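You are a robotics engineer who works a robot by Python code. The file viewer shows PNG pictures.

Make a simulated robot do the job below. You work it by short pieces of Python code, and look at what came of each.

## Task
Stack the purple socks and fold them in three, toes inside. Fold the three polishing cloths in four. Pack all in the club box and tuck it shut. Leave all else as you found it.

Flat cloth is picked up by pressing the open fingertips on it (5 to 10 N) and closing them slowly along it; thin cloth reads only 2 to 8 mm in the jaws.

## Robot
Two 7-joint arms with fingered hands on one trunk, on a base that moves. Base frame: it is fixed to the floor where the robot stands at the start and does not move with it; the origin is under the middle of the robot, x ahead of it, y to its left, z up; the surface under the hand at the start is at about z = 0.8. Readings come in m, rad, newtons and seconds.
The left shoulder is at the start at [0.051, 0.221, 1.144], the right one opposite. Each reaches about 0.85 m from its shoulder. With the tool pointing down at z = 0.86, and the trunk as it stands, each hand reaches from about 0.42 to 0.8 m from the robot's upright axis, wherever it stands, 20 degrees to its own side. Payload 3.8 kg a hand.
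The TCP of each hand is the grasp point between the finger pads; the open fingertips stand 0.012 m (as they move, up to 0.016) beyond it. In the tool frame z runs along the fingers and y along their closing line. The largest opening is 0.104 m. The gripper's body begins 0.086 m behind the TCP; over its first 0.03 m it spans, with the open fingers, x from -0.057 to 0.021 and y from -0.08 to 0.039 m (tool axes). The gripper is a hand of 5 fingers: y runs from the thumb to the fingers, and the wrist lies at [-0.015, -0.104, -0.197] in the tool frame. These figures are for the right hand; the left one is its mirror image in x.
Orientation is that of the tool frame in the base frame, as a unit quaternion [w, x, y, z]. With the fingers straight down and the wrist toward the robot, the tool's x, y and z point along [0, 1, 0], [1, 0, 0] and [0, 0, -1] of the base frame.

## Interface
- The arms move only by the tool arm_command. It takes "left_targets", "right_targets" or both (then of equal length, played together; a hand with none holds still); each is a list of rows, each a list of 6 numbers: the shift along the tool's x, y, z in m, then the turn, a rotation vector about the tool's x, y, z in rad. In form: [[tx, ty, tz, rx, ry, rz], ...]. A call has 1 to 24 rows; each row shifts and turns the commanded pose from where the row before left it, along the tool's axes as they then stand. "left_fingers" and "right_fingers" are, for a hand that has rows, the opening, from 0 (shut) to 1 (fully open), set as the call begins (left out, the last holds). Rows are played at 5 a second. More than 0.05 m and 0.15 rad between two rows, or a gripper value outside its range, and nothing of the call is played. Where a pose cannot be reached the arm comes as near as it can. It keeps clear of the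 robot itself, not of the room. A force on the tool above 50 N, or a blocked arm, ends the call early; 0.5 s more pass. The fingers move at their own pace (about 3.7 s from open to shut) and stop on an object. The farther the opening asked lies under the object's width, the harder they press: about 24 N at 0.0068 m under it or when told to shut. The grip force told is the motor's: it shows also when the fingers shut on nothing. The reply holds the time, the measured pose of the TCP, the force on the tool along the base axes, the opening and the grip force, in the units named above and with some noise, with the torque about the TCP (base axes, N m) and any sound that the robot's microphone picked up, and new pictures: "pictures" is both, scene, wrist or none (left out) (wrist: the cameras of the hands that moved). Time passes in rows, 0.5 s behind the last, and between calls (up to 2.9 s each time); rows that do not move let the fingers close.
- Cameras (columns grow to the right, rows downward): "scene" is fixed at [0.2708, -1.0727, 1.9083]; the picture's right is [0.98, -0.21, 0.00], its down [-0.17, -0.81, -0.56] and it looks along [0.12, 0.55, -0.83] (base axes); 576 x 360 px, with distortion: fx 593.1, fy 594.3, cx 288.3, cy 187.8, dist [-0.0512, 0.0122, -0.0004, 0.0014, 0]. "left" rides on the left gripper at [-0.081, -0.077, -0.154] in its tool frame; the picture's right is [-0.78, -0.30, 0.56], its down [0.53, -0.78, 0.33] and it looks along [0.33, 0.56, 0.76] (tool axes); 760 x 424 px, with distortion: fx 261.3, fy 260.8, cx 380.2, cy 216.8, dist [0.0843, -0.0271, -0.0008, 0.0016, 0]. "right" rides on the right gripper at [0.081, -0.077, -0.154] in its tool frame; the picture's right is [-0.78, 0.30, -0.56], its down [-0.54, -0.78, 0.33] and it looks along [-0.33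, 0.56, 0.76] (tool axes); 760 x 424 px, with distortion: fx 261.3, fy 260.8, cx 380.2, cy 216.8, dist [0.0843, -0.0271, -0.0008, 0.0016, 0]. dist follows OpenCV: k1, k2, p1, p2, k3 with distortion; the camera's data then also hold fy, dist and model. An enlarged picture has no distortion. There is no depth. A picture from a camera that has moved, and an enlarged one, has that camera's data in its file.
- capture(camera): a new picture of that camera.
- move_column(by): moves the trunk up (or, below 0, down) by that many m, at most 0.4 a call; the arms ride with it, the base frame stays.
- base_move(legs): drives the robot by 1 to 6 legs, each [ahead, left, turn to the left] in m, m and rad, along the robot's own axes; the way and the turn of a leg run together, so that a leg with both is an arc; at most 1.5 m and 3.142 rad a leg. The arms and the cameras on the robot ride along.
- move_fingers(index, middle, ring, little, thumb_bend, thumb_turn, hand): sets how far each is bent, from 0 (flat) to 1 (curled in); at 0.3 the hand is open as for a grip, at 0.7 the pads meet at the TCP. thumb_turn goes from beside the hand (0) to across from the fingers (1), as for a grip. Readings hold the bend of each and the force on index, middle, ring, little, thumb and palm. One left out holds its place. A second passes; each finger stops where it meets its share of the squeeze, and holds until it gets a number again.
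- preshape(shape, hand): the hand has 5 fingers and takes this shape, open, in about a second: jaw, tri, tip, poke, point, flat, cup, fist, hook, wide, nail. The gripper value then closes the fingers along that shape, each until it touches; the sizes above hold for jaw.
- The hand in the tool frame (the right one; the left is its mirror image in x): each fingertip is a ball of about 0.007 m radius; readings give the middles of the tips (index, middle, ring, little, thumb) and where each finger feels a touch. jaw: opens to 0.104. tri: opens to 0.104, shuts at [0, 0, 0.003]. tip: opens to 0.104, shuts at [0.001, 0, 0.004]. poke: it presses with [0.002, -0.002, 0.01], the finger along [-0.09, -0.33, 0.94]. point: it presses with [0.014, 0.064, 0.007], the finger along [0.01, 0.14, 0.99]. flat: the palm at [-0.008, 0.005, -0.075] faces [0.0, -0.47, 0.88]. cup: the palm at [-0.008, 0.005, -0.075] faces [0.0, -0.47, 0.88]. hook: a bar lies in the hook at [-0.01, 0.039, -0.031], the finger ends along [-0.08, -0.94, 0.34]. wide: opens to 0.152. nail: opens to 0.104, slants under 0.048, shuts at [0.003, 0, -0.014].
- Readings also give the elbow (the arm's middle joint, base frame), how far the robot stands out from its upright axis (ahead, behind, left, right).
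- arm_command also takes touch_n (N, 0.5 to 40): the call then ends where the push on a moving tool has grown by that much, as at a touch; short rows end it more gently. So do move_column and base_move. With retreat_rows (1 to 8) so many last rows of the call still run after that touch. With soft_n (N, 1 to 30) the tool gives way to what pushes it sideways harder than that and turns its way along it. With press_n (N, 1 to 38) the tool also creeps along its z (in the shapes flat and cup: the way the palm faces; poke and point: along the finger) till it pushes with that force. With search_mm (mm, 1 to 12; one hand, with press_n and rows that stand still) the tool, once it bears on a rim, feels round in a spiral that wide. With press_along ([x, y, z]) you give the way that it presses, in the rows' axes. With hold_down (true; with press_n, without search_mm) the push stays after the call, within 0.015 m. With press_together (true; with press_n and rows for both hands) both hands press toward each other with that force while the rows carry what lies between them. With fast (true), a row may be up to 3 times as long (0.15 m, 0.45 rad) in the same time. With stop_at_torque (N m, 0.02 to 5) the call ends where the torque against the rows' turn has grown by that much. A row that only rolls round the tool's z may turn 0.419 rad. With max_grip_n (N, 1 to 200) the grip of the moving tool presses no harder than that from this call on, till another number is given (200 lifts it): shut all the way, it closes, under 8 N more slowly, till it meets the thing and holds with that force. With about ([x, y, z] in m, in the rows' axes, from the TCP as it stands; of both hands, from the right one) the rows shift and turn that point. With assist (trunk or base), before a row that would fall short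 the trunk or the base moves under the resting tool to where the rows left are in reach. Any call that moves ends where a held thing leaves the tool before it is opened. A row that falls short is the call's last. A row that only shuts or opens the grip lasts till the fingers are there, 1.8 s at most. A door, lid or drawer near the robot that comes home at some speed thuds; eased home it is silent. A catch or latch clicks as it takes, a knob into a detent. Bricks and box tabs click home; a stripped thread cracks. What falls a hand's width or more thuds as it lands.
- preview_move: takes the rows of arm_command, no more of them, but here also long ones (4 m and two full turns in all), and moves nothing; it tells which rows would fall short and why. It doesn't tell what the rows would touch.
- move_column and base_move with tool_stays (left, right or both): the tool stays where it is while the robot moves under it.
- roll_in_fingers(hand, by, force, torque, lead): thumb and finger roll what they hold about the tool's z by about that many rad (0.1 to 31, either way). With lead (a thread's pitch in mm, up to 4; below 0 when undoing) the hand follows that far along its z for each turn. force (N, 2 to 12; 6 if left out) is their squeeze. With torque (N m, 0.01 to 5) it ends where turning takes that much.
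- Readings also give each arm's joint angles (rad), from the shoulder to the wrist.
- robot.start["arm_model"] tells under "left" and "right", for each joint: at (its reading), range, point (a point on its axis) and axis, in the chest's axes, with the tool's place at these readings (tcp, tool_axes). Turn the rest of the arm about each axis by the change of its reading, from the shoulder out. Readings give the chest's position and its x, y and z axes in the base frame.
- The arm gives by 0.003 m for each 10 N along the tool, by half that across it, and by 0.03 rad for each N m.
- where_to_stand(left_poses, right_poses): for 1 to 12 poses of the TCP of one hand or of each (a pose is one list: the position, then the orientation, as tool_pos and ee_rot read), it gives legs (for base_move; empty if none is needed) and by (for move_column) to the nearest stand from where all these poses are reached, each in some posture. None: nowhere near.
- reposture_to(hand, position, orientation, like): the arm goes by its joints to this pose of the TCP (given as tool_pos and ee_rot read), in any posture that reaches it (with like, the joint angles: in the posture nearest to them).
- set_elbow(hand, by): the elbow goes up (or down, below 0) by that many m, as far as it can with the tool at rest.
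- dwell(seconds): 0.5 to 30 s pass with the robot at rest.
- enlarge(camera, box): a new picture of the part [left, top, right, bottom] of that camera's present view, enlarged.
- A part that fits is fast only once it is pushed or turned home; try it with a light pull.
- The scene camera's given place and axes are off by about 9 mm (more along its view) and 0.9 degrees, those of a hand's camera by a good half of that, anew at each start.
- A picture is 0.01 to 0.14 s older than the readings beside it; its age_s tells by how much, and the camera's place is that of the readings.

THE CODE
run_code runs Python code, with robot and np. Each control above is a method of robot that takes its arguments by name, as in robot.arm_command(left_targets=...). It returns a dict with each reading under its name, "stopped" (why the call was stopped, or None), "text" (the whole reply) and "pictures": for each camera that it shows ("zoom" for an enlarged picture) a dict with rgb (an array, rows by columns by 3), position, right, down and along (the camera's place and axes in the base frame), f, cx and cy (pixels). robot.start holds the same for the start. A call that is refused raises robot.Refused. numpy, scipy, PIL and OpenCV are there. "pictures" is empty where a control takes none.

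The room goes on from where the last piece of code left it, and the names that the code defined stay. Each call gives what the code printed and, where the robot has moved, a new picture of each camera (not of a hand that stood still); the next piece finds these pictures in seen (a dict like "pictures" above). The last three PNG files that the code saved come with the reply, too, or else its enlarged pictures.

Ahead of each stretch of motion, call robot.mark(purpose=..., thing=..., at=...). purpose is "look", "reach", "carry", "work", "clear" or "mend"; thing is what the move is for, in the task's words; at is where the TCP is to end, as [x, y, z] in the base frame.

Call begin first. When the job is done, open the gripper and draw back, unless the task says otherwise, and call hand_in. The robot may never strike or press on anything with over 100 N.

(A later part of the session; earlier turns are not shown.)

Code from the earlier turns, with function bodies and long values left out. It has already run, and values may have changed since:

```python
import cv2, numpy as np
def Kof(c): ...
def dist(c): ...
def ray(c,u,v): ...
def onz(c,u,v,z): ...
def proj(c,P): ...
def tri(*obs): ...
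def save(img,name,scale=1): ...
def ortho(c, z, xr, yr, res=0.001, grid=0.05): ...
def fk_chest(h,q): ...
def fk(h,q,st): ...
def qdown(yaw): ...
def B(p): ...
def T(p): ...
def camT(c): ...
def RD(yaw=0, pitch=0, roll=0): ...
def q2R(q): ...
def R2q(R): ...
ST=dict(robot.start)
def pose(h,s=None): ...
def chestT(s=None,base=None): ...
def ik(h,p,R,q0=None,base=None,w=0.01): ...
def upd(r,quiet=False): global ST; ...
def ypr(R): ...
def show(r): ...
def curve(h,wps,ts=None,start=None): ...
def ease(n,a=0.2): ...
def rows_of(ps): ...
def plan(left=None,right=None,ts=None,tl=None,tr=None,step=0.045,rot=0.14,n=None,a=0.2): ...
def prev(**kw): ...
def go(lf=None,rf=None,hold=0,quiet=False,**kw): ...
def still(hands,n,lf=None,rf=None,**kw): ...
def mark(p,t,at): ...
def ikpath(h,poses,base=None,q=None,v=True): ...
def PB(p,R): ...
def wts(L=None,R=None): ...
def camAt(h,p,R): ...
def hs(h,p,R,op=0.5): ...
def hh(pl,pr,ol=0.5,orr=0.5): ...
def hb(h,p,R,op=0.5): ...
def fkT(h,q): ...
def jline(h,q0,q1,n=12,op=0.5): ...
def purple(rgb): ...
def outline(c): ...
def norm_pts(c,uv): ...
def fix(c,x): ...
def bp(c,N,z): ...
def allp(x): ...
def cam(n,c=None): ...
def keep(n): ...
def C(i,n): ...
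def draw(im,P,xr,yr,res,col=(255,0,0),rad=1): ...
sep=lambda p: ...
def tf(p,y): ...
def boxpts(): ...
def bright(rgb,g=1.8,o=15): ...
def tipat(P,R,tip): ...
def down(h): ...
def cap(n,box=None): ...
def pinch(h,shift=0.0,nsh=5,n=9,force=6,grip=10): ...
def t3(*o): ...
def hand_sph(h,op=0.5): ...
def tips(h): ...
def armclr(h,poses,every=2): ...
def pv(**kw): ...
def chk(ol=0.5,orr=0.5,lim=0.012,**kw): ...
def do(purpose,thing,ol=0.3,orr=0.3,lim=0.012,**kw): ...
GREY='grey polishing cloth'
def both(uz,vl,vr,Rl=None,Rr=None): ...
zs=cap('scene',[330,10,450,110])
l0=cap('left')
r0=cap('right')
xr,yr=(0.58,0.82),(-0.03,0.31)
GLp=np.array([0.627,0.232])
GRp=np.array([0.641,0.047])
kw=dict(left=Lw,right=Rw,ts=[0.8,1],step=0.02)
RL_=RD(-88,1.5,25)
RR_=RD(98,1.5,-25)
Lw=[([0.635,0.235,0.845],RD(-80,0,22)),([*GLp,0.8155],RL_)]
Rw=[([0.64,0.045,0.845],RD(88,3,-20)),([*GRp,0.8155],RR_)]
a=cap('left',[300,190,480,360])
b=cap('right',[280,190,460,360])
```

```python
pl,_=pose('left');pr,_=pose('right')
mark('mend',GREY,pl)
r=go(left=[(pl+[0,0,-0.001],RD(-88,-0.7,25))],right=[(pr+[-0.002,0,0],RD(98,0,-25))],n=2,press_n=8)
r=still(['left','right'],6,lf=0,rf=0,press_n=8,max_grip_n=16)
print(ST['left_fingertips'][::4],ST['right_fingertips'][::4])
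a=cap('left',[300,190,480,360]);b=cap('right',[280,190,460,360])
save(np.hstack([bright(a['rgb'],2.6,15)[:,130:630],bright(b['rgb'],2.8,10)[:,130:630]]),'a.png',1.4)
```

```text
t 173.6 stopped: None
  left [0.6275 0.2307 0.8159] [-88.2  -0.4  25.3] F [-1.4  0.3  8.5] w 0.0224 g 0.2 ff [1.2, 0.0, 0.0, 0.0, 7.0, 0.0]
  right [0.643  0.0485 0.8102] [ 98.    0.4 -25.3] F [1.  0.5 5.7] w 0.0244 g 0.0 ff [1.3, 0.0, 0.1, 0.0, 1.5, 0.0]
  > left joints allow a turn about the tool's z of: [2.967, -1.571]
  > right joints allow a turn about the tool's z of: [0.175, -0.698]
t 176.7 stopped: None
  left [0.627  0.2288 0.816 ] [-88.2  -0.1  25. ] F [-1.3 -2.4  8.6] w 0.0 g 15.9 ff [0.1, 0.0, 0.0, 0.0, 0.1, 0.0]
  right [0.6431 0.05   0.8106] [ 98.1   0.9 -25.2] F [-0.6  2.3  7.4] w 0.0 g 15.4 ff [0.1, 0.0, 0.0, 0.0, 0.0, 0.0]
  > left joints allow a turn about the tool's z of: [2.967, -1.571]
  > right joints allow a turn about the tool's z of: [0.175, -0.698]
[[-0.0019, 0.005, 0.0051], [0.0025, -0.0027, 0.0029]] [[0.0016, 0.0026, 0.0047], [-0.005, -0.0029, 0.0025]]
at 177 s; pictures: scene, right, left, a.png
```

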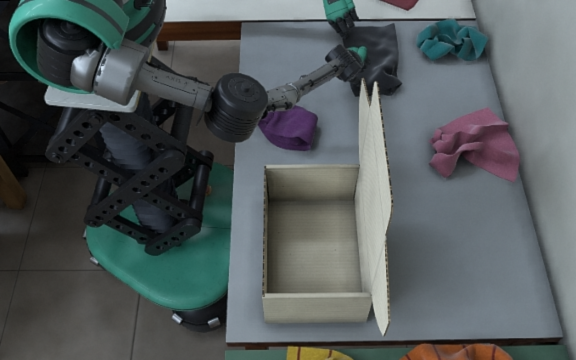

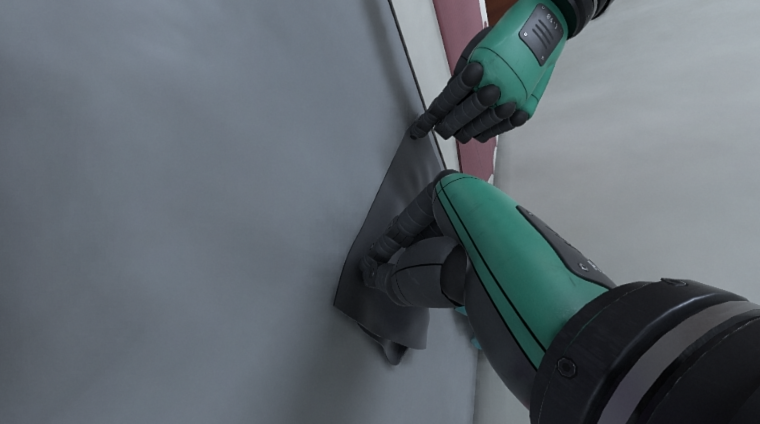

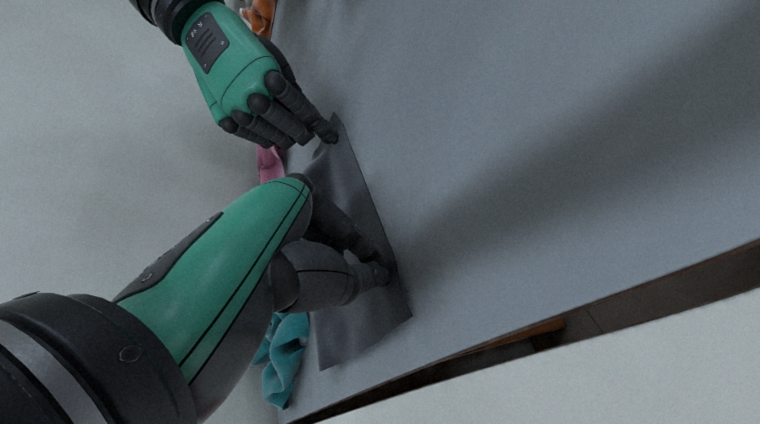

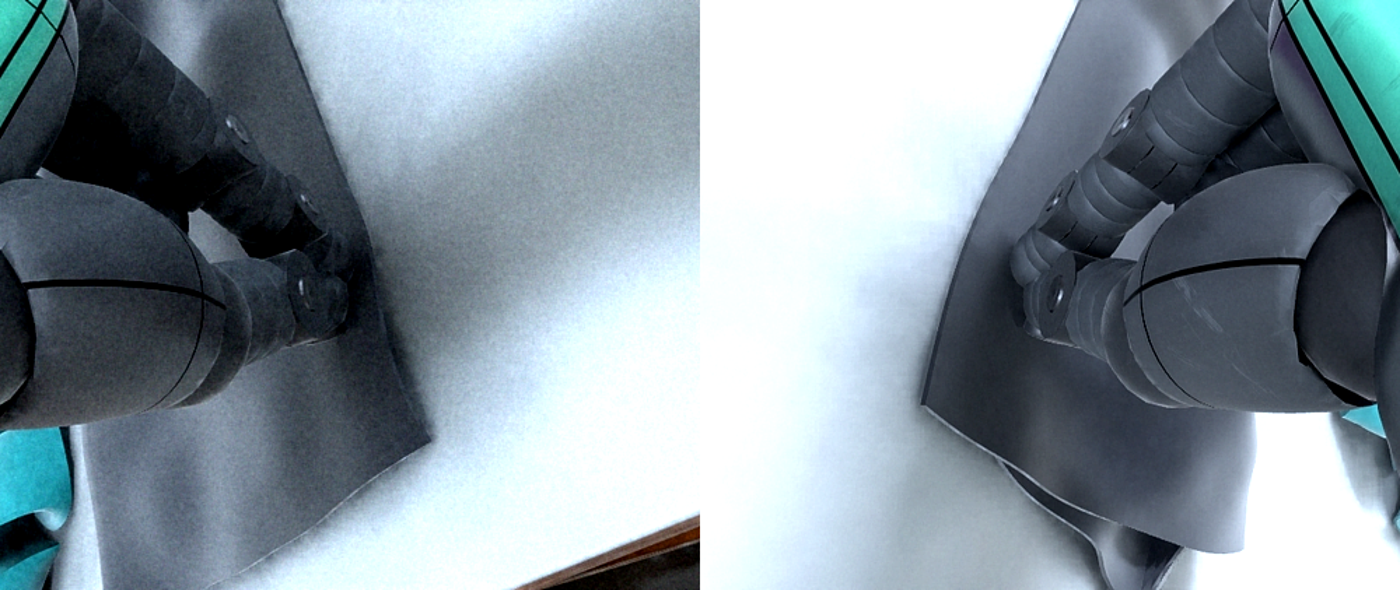

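```python
GLp=np.array([0.626,0.222]);GRp=np.array([0.638,0.054])
RL_=RD(-88,1,10);RR_=RD(97,1.5,-16)
pl,_=pose('left');pr,_=pose('right')
Lw=[(pl+[0,0,0.008],RD(-88,0,22)),([*GLp,0.824],RL_),([*GLp,0.8165],RL_)]
Rw=[(pr+[0,0,0.009],RD(98,0,-23)),([*GRp,0.82],RR_),([*GRp,0.8115],RR_)]
r=do('mend',GREY,0.45,0.45,left=Lw,right=Rw,ts=[0.2,0.75,1],n=8,lf=0.45,rf=0.45,quiet=True)
r=still(['left','right'],4,press_n=8)
print(tips('left'),tips('right'))
a=cap('left',[300,190,480,360]);b=cap('right',[280,190,460,360])
save(np.hstack([bright(a['rgb'],2.6,15)[:,130:630],bright(b['rgb'],2.8,10)[:,130:630]]),'a.png',1.4)
```

```text
hand-hand 0.072 | box L 0.372 R 0.073 | min z L 0.804 R 0.799 | arm {'left': (0.465, array([ 0.44,  0.67, -0.23,  1.34,  1.34, -1.38, -1.52])), 'right': (0.049, array([ 1.25,  0.06, -1.64,  0.91,  1.86, -0.69, -1.28]))}
8 rows: every row is in reach
t 181.8 stopped: None
  left [0.6273 0.225  0.8158] [-87.7   0.1   9.9] F [-0.7  1.   7.8] w 0.0476 g 0.0 ff [0.1, 0.0, 0.0, 0.0, 7.8, 0.1]
  right [0.6382 0.0519 0.8107] [ 97.1   0.5 -16.1] F [-0.8  0.4  8.6] w 0.0472 g 0.0 ff [0.1, 0.0, 0.0, 0.0, 8.4, 0.1]
  > left joints allow a turn about the tool's z of: [1.92, -2.793]
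  > right joints allow a turn about the tool's z of: [0.175, -0.349]
[[0.6291 0.1956 0.8115]
 [0.6268 0.2566 0.8132]] [[0.6356 0.0821 0.8067]
 [0.6439 0.0213 0.8076]]
at 182 s; pictures: scene, right, left, a.png
```

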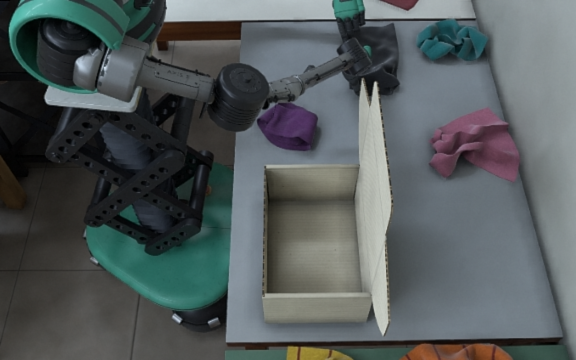

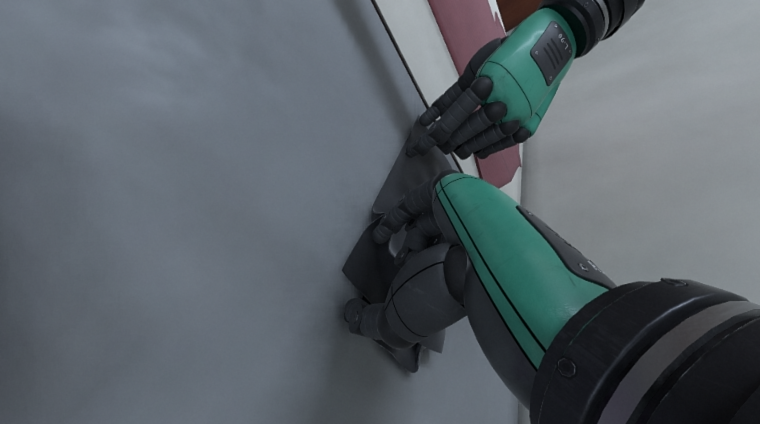

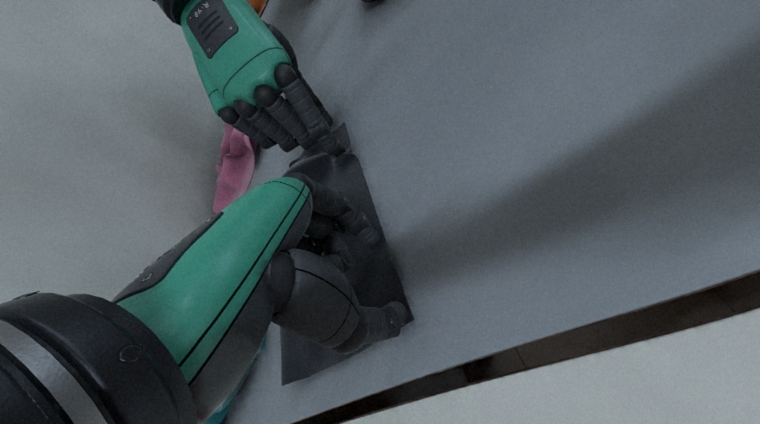

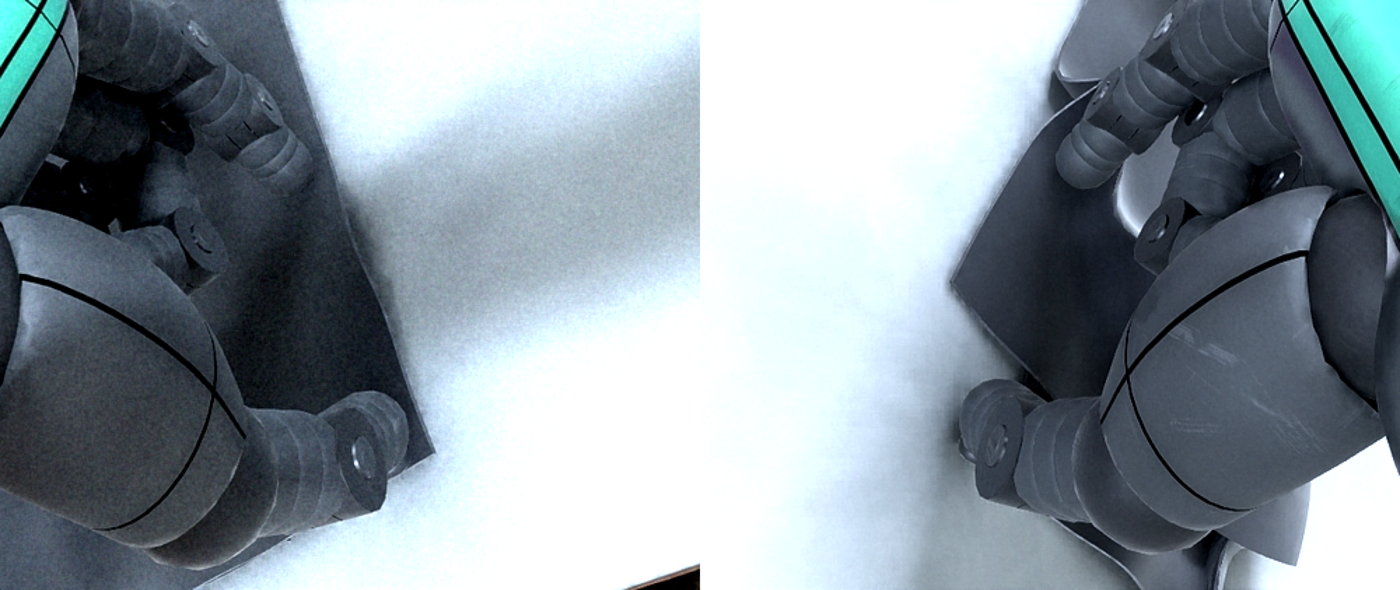

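```python
a=cap('left',[365,290,435,350]);b=cap('right',[395,100,465,170]);c=cap('scene',[335,5,385,45])
save(bright(a['rgb'],3.2,15),'a.png',1.3);save(bright(b['rgb'],3.0,15),'b.png',1.3);save(bright(c['rgb'],2.6,10),'c.png',1.8)
print([ (k,v) for k,v in ST.items() if 'touch' in k or 'feel' in k]);print(r['text'][-900:])
```

```text
[('left_touch', [None, None, None, None, [-0.0036, -0.0355, 0.0129]]), ('right_touch', [None, None, None, None, [0.0035, -0.035, 0.0116]])]
t: [-0.29, 0.09, -0.02]
right_grip_width: 0.0472
right_grasp_force: 0.0
right_shape: tip
right_bend: [0.52, 0.93, 0.95, 0.96, 0.51, 1.0]
right_finger forces: [0.1, 0.0, 0.0, 0.0, 8.4, 0.1]
right_fingertips: [[0.0001, 0.0303, 0.0044], [-0.008, -0.0049, -0.0474], [-0.0251, -0.007, -0.0551], [-0.0366, -0.0081, -0.0623], [-0.001, -0.0311, 0.0032]]
right_touch: [-, -, -, -, [0.0035, -0.035, 0.0116]]
right_joint angles: [1.25, 0.059, -1.644, 0.918, 1.831, -0.698, -1.264]
right_elbow: [0.3222, -0.3382, 1.109]
left joints allow a turn about the tool's z of: [1.92, -2.793]
right joints allow a turn about the tool's z of: [0.175, -0.349]
trunk travel left (down, up): [-0.297, 0.16]
robot x, y, heading: [0.0952, -0.0549, -0.285]
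stands out: [0.57, 0.38, 0.46, 0.36]
chest position: [0.0804, -0.0506, 1.2252]
chest axes: [[0.9579, -0.2791, -0.0669], [0.2797, 0.9601, 0.0005], [0.0641, -0.0192, 0.9978]]
at 182 s; pictures: a.png, b.png, c.png
```

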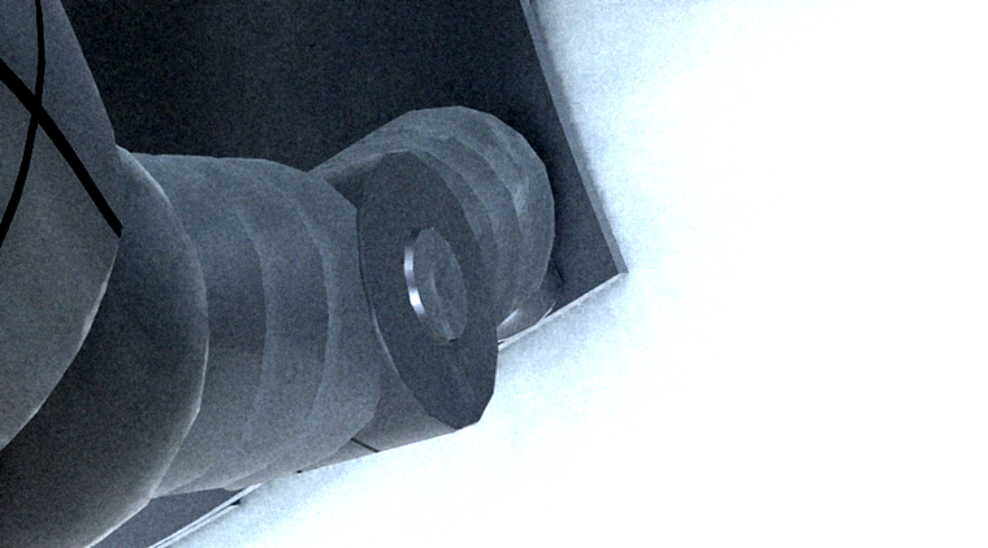

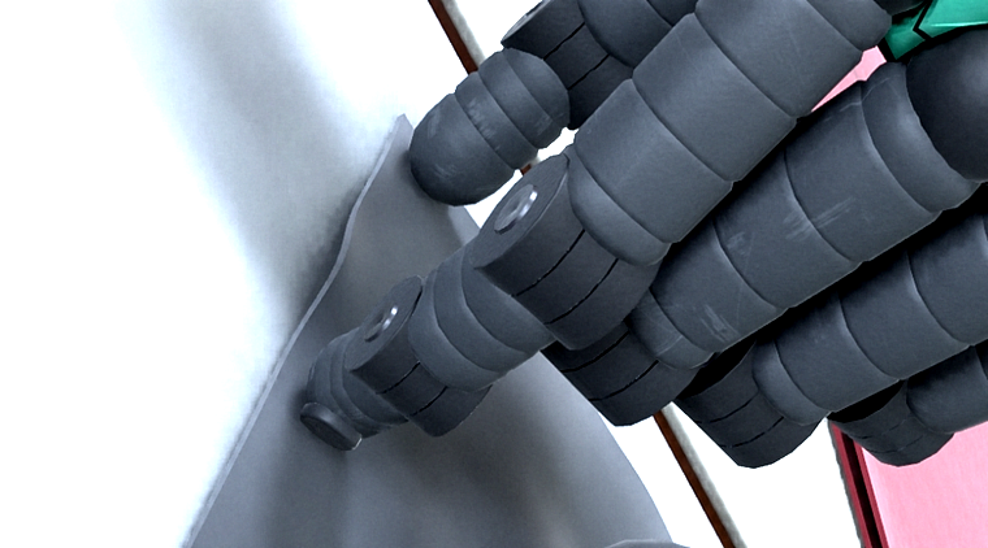

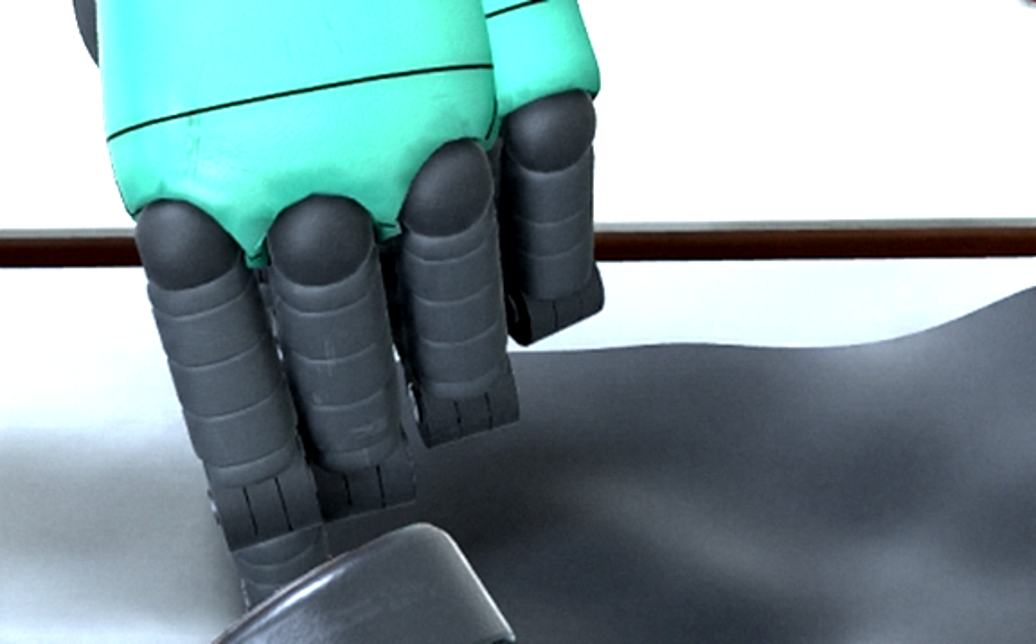

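```python
pl,_=pose('left')
mark('mend',GREY,pl)
r=go(left=[(pl+[0,-0.004,0],RD(-88,-1.5,10))],n=6,lf=0.22,press_n=8,max_grip_n=6)
print(ST['left_touch'],ST['left_fingertips'][::4])
a=cap('left',[300,190,480,360]);b=cap('right',[385,90,485,190])
save(np.hstack([bright(a['rgb'],2.6,15)[:,130:630],bright(b['rgb'],2.8,10)[:,130:630]]),'a.png',1.4)
```

```text
t 183.5 stopped: None
  left [0.6278 0.2203 0.8147] [-88.2  -1.    9.9] F [0.1 1.1 8.1] w 0.0208 g 1.8 ff [0.2, 0.1, 0.0, 0.1, 5.2, 0.0]
  right [0.6386 0.0521 0.8112] [ 97.1   0.4 -16.1] F [-0.4  0.7  8.7] w 0.0468 g 0.0 ff [0.0, 0.0, 0.0, 0.1, 8.9, 0.0]
  > left joints allow a turn about the tool's z of: [1.92, -2.618]
[None, None, None, None, [-0.0042, -0.0172, 0.0115]] [[-0.0013, 0.011, 0.0024], [0.0, -0.0141, 0.002]]
at 184 s; pictures: scene, left, a.png
```

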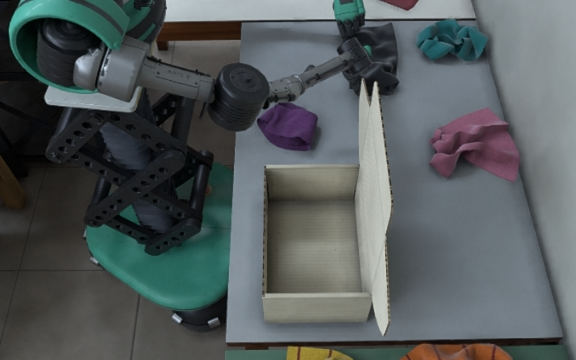

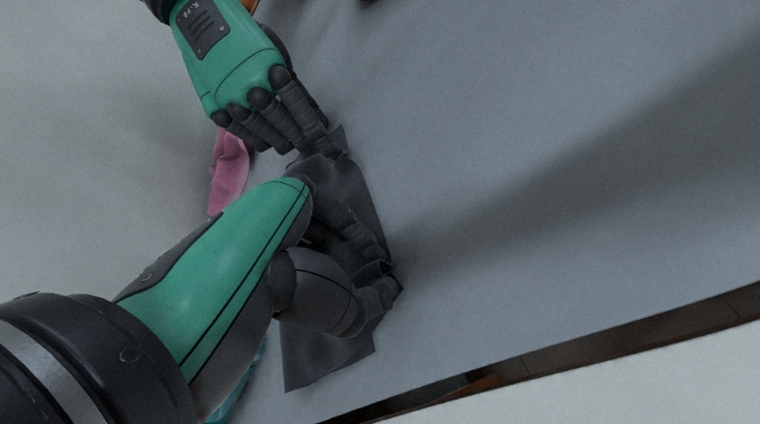

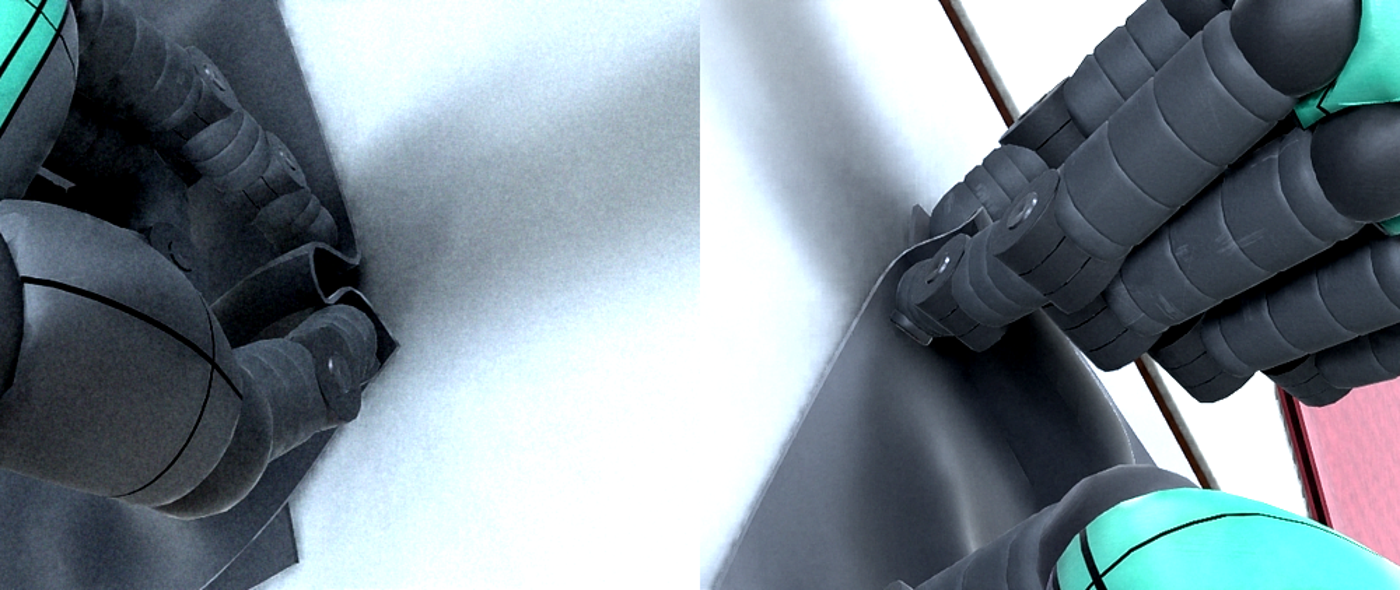

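```python
r=still(['left'],6,lf=0,press_n=6,max_grip_n=16)
print(ST['left_fingertips'][::4])
r0=cap('right');b=cap('right',[300,170,480,370]);save(bright(b['rgb'],2.8,10),'a.png',1.5)
def tz(h): return 0.8036 if h=='left' else 0.7995
print(tips('right'))
```

```text
t 185.4 stopped: None
  left [0.6273 0.22   0.8144] [-88.3  -0.9   9.7] F [-1.7  0.4  6.7] w 0.0076 g 15.5 ff [0.0, 0.1, 0.1, 0.1, 0.0, 0.1]
  right [0.6388 0.0521 0.8111] [ 97.1   0.4 -16.1] F [-0.2  1.   7.8] w 0.047 g 0.1 ff [0.1, 0.1, 0.0, 0.1, 8.2, 0.1]
  > left joints allow a turn about the tool's z of: [1.92, -2.618]
[[-0.0065, 0.0021, 0.0006], [0.0051, -0.0038, 0.0003]]
[[0.6362 0.0823 0.807 ]
 [0.6435 0.0209 0.8077]]
at 186 s; pictures: scene, left, a.png
```

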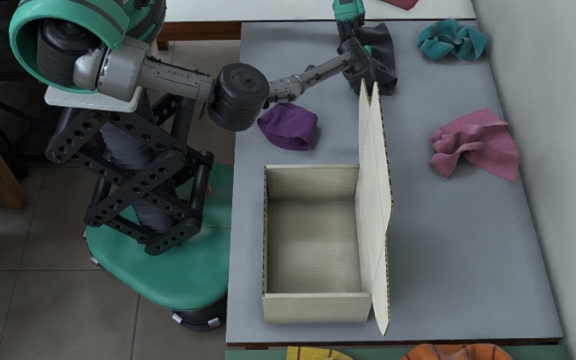

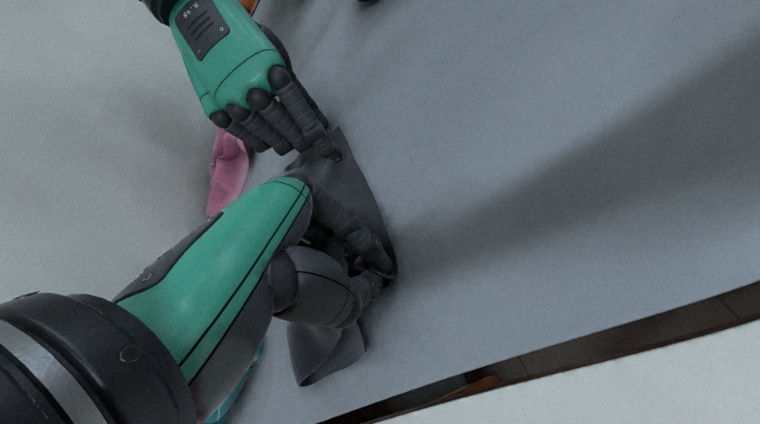

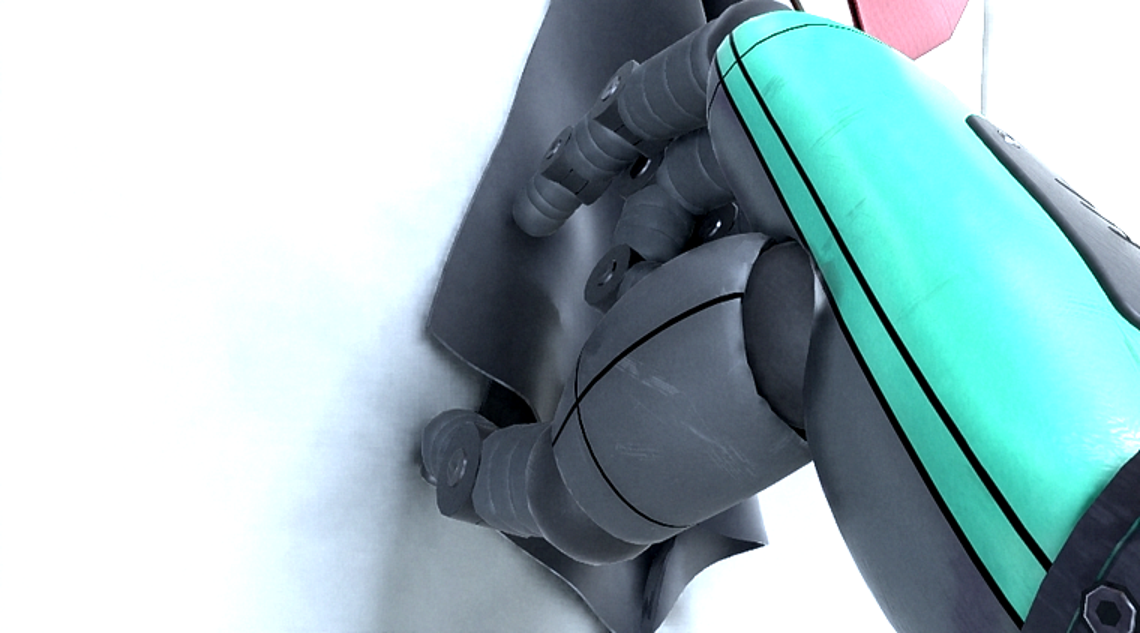

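```python
c=onz(b,428/1.5,330/1.5,0.801);e2=onz(b,505/1.5,130/1.5,0.801);print(c,e2,onz(b,485/1.5,375/1.5,0.801))
d=(e2-c)[:2];d/=np.linalg.norm(d);yaw=np.degrees(np.arctan2(d[1],d[0]));nn=np.array([d[1],-d[0]]);print(yaw)
GRp=c[:2]+d*(0.008+0.029)+nn*0.009;RR_=RD(yaw,-1,-16)
pr,_=pose('right')
Rw=[(pr+[0,0.002,0.012],RD(97,0,-16)),([*GRp,0.823],RR_),([*GRp,0.8115],RR_)]
r=do('mend',GREY,0,0.42,right=Rw,ts=[0.25,0.7,1],n=8,rf=0.42,quiet=True)
r=still(['right'],3,press_n=8,press_along=down('right'))
print(ST['right_touch'])
b=cap('right',[300,170,480,370]);save(bright(b['rgb'],2.8,10),'a.png',1.3)
```

```text
[0.6203 0.0402 0.801 ] [0.6121 0.0949 0.801 ] [0.6399 0.0422 0.801 ]
98.49777496785124
hand-hand 0.059 | box L 0.370 R 0.077 | min z L 0.802 R 0.799 | arm {'right': (0.051, array([ 1.27,  0.  , -1.69,  0.92,  1.79, -0.69, -1.19]))}
8 rows: every row is in reach
t 188.8 stopped: None
  left [0.6278 0.2199 0.8136] [-88.3  -0.9   9.7] F [0.9 0.2 4.5] w 0.005 g 16.6 ff [0.1, 0.1, 0.1, 0.0, 0.0, 0.0]
  right [0.6231 0.0785 0.811 ] [ 98.4  -0.  -16. ] F [-1.1 -1.7  7.6] w 0.042 g 0.1 ff [6.3, 0.0, 0.1, 0.0, 0.5, 0.0]
  > right joints allow a turn about the tool's z of: [0.175, -0.349]
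[[0.0022, 0.0302, 0.0114], None, None, None, [0.0033, -0.0343, 0.0121]]
at 189 s; pictures: scene, right, a.png
```

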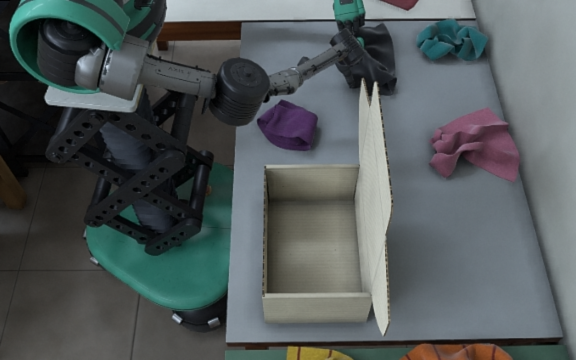

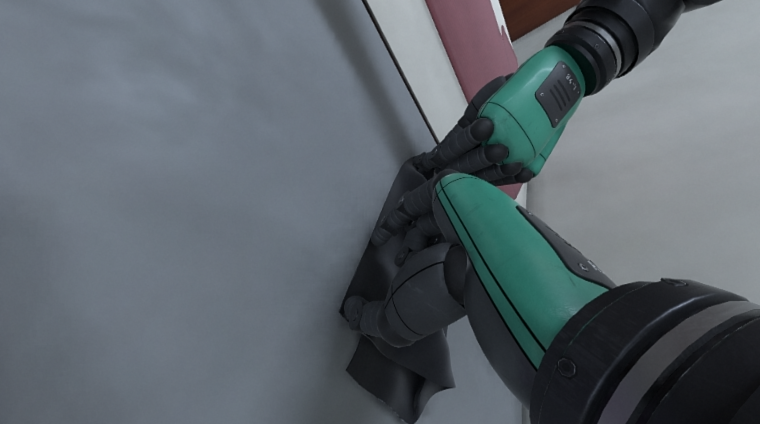

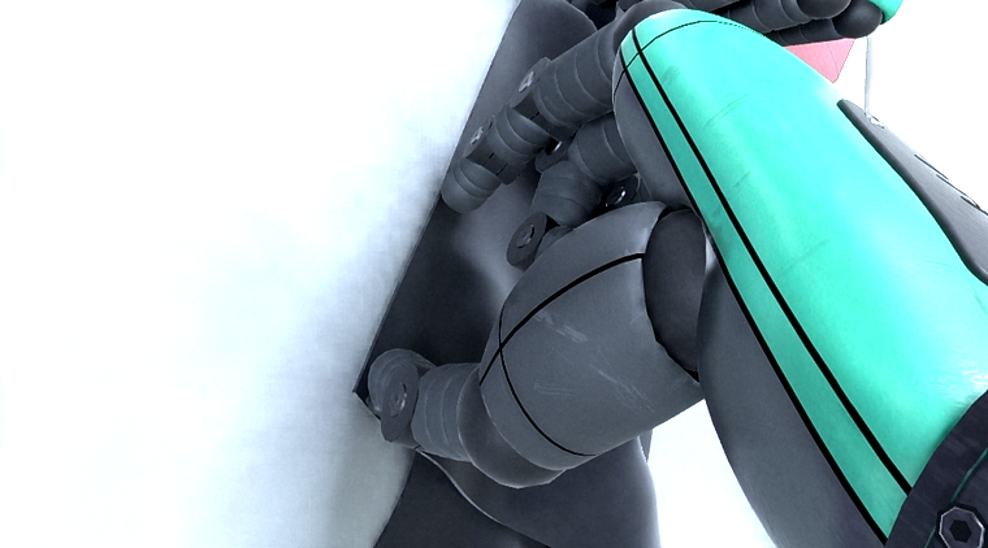

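```python
pr,_=pose('right');RR_=RD(94,-0.5,-16)
mark('mend',GREY,pr)
r=go(right=[(pr+[0.001,0,0.006],RD(97,0,-16)),(pr+[0.005,0,0.005],RR_),(pr+[0.005,0,-0.0005],RR_)],n=4,a=0,quiet=True)
r=still(['right'],2,press_n=8,press_along=down('right'))
r=pinch('right',0.014,nsh=8,n=11,force=8,grip=7)
print(ST['right_fingertips'][::4])
b=cap('right',[300,170,480,370]);save(bright(b['rgb'],2.8,10),'a.png',1.3)
```

```text
t 190.8 stopped: None
  left [0.6276 0.2199 0.8136] [-88.3  -1.1   9.7] F [0.5 0.  4.4] w 0.005 g 16.6 ff [0.1, 0.1, 0.0, 0.0, 0.0, 0.0]
  right [0.6281 0.079  0.8108] [ 94.2  -0.5 -16. ] F [-2.  -0.7  7. ] w 0.0442 g 0.1 ff [5.5, 0.0, 0.0, 0.1, 0.4, 0.0]
  > right joints allow a turn about the tool's z of: [0.175, -0.349]
t 193.5 stopped: None
  left [0.6277 0.2199 0.8136] [-88.3  -1.1   9.7] F [ 0.4 -0.1  4.7] w 0.005 g 16.6 ff [0.1, 0.1, 0.0, 0.0, 0.0, 0.0]
  right [0.6274 0.0931 0.8119] [ 94.   -0.5 -16.2] F [0.2 1.9 8.6] w 0.0 g 7.1 ff [5.6, 0.1, 0.0, 0.1, 0.0, 0.1]
  > right joints allow a turn about the tool's z of: [0.175, -0.349]
[[0.0006, 0.0086, 0.006], [-0.0002, -0.006, 0.0037]]
at 194 s; pictures: scene, right, a.png
```

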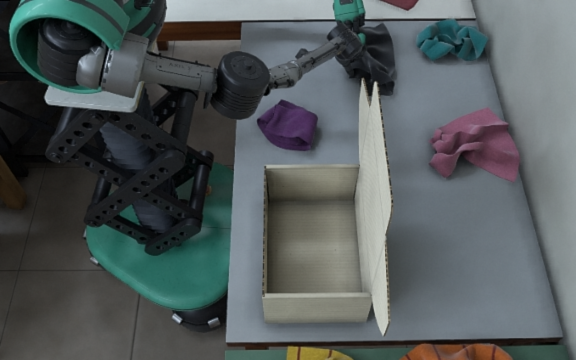

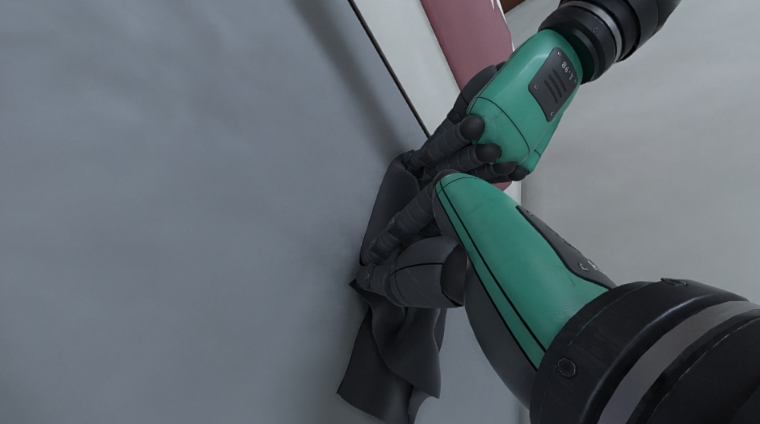

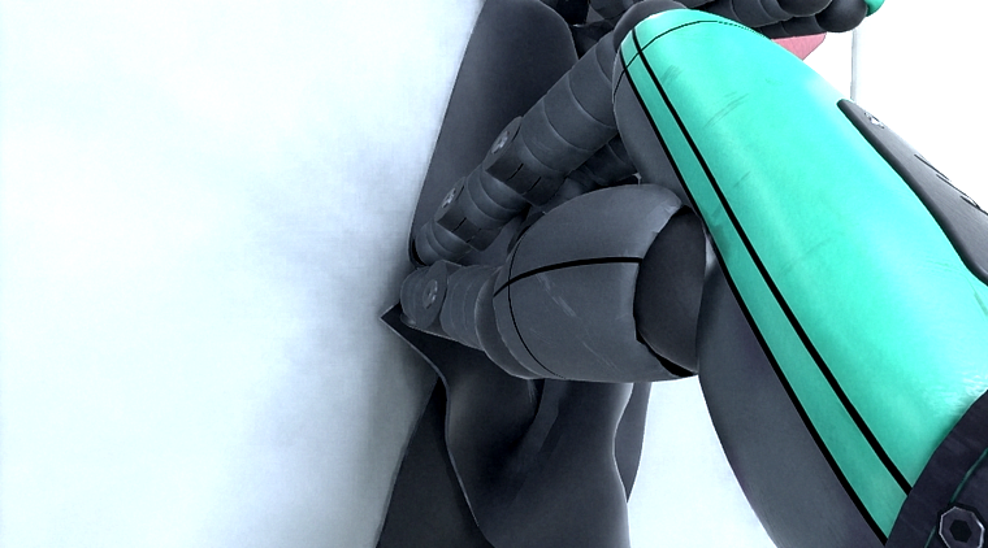

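```python
pl,_=pose('left');pr,_=pose('right')
Lw=[([0.635,0.217,0.84],RD(-88,0,14)),([0.69,0.213,0.895],RD(-86,0,30)),([0.755,0.209,0.92],RD(-84,0,42)),([0.775,0.209,0.915],RD(-84,0,45))]
Rw=[([0.635,0.09,0.838],RD(92,0,-19)),([0.685,0.084,0.893],RD(88,0,-33)),([0.745,0.079,0.918],RD(84,0,-45)),([0.765,0.079,0.913],RD(84,0,-48))]
r=do('mend',GREY,0,0,left=Lw,right=Rw,step=0.016,rot=0.08,lf=0,rf=0,max_grip_n=13)
zs=cap('scene',[330,10,450,110]);save(bright(zs['rgb'],2.2,10),'a.png',2)
```

```text
hand-hand 0.040 | box L 0.347 R 0.120 | min z L 0.802 R 0.800 | arm {'left': (0.436, array([ 0.59,  0.57, -0.21,  1.32,  1.19, -0.98, -1.74])), 'right': (0.081, array([ 1.41, -0.07, -1.78,  0.86,  1.  , -0.32, -0.48]))}
18 rows: every row is in reach
t 197.7 stopped: None
  left [0.7751 0.2104 0.9119] [-84.    0.1  45. ] F [ 0.   0.3 -0.5] w 0.0034 g 6.0 ff [0.0, 0.0, 0.0, 0.1, 0.0, 0.0]
  right [0.7657 0.0786 0.9076] [ 84.1  -0.5 -47.7] F [-0.1  0.2  0. ] w 0.0 g 3.5 ff [0.0, 0.0, 0.0, 0.0, 0.0, 0.0]
  > left joints allow a turn about the tool's z of: [3.142, -1.571]
  > right joints allow a turn about the tool's z of: [0.0, 0.0]
at 198 s; pictures: scene, right, left, a.png
```

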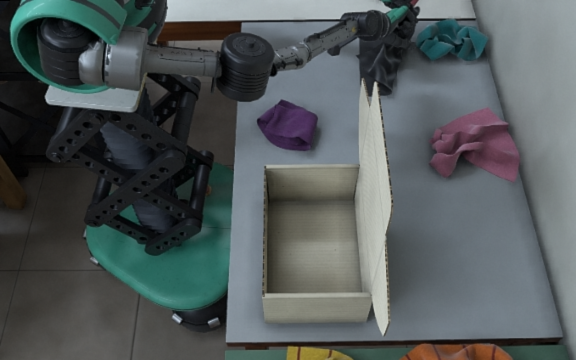

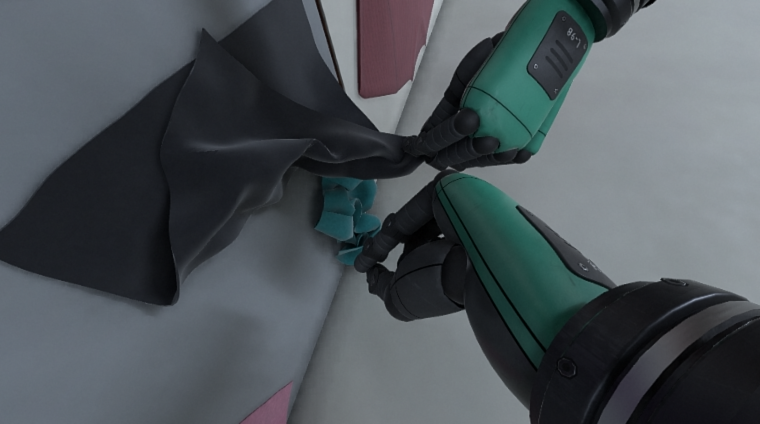

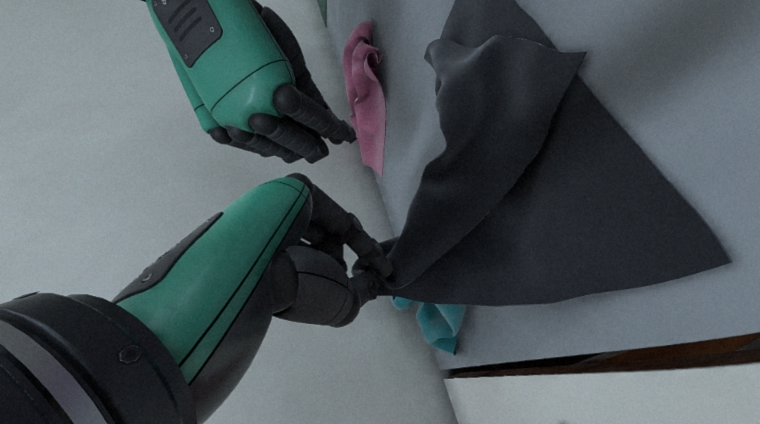

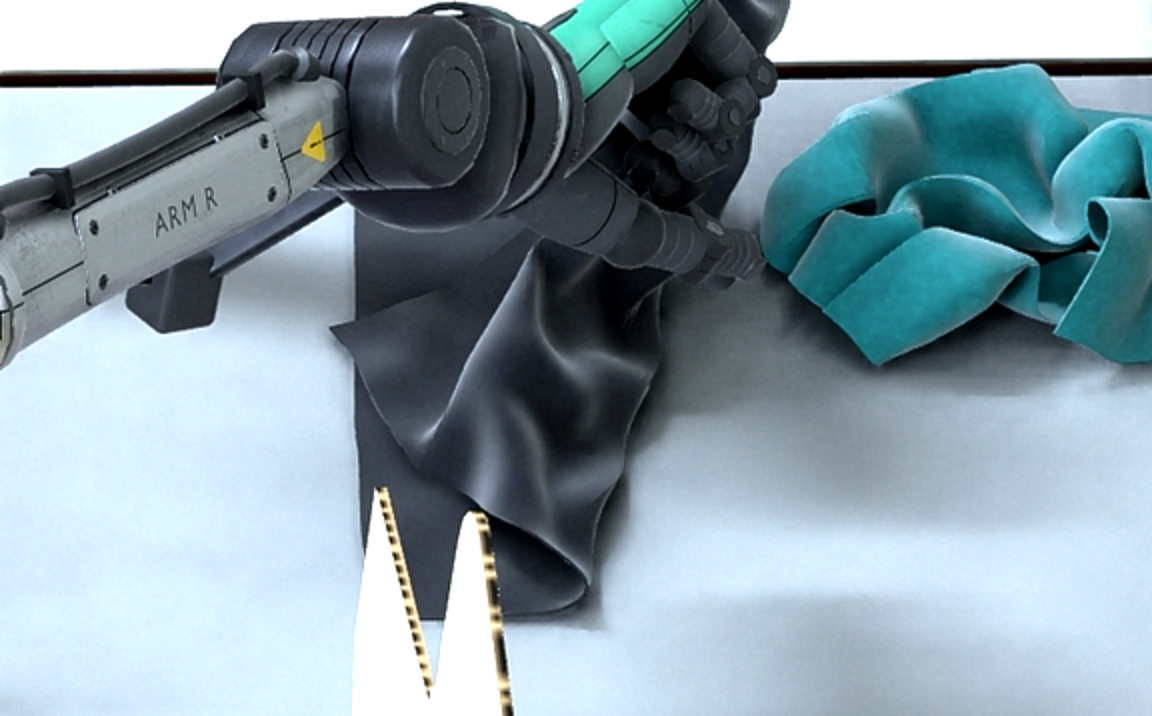

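```python
Lw=[([0.74,0.195,1.0],RD(-80,5,35)),([0.67,0.17,1.135],RD(-72,12,18))]
Rw=[([0.70,0.05,0.925],RD(55,5,-15)),([0.62,0.045,0.96],RD(3,5,55))]
r=do('mend',GREY,0,0.35,left=Lw,right=Rw,step=0.03,rot=0.14,ts=[0.45,1],lf=0,rf=0.35,max_grip_n=20)
print(ST['right_joint angles'],ST['left_fingertips'][::4])
```

```text
hand-hand 0.041 | box L 0.333 R 0.049 | min z L 0.901 R 0.897 | arm {'left': (0.437, array([ 0.85,  0.69, -0.12,  1.71,  1.32, -1.55, -0.8 ])), 'right': (0.051, array([ 0.82,  0.45, -1.08,  1.69,  0.74, -0.54,  1.23]))}
27 rows: every row is in reach
t 203.8 stopped: None
  left [0.6703 0.1691 1.1345] [-72.1  11.9  18.2] F [ 0.2  0.5 -0.6] w 0.0016 g 8.9 ff [0.0, 0.1, 0.1, 0.0, 0.0, 0.0]
  right [0.6206 0.0448 0.9599] [ 3.1  5.3 55. ] F [ 0.1  1.1 -0.8] w 0.0342 g 0.1 ff [0.0, 0.1, 0.1, 0.1, 0.0, 0.0]
  > left joints allow a turn about the tool's z of: [2.443, -2.094]
  > right joints allow a turn about the tool's z of: [2.618, -0.349]
[0.785, 0.438, -1.035, 1.688, 0.744, -0.553, 1.187] [[-0.0024, 0.0008, 0.0022], [0.0092, -0.0035, 0.0006]]
at 204 s; pictures: scene, right, left
```

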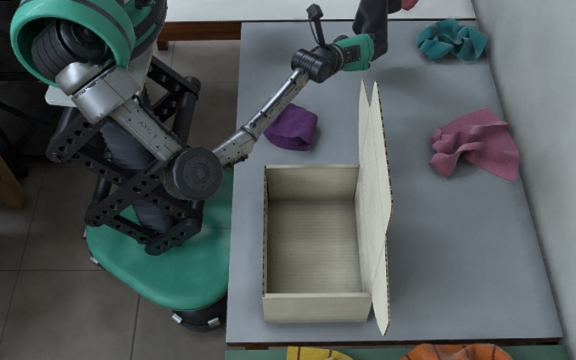

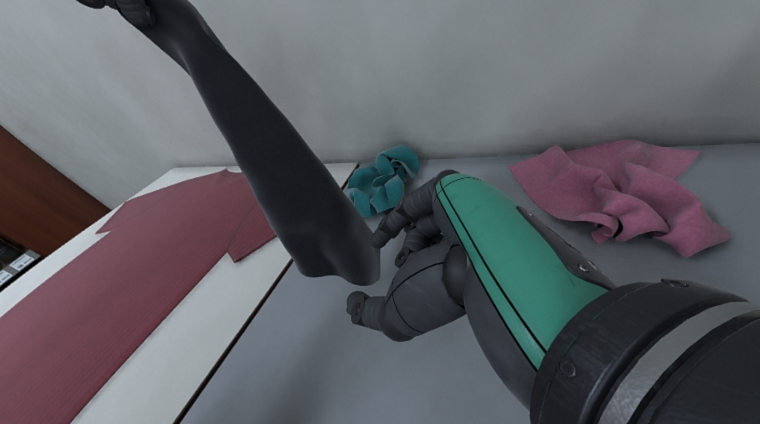

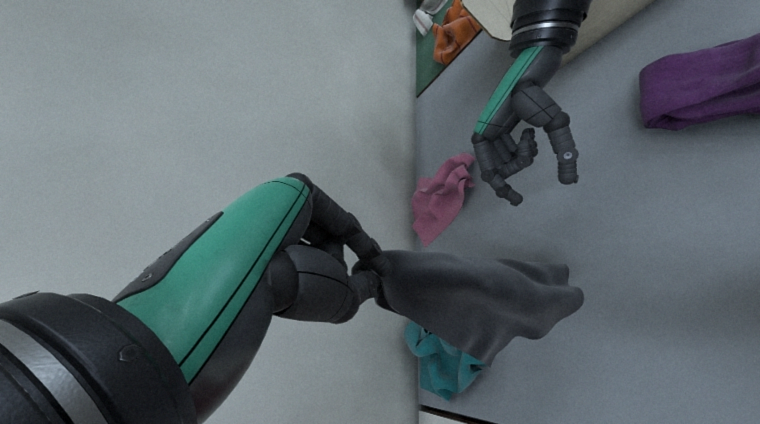

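```python
zs=cap('scene',[335,0,410,70]);save(bright(zs['rgb'],2.8,10),'a.png',2)
zr=cap('right',[100,0,420,300]);save(bright(zr['rgb'],3.2,10),'b.png',1.8)
zl=cap('left',[340,220,600,380]);save(bright(zl['rgb'],2.8,15),'c.png',1.7)
```

```text
at 205 s; pictures: a.png, b.png, c.png
```

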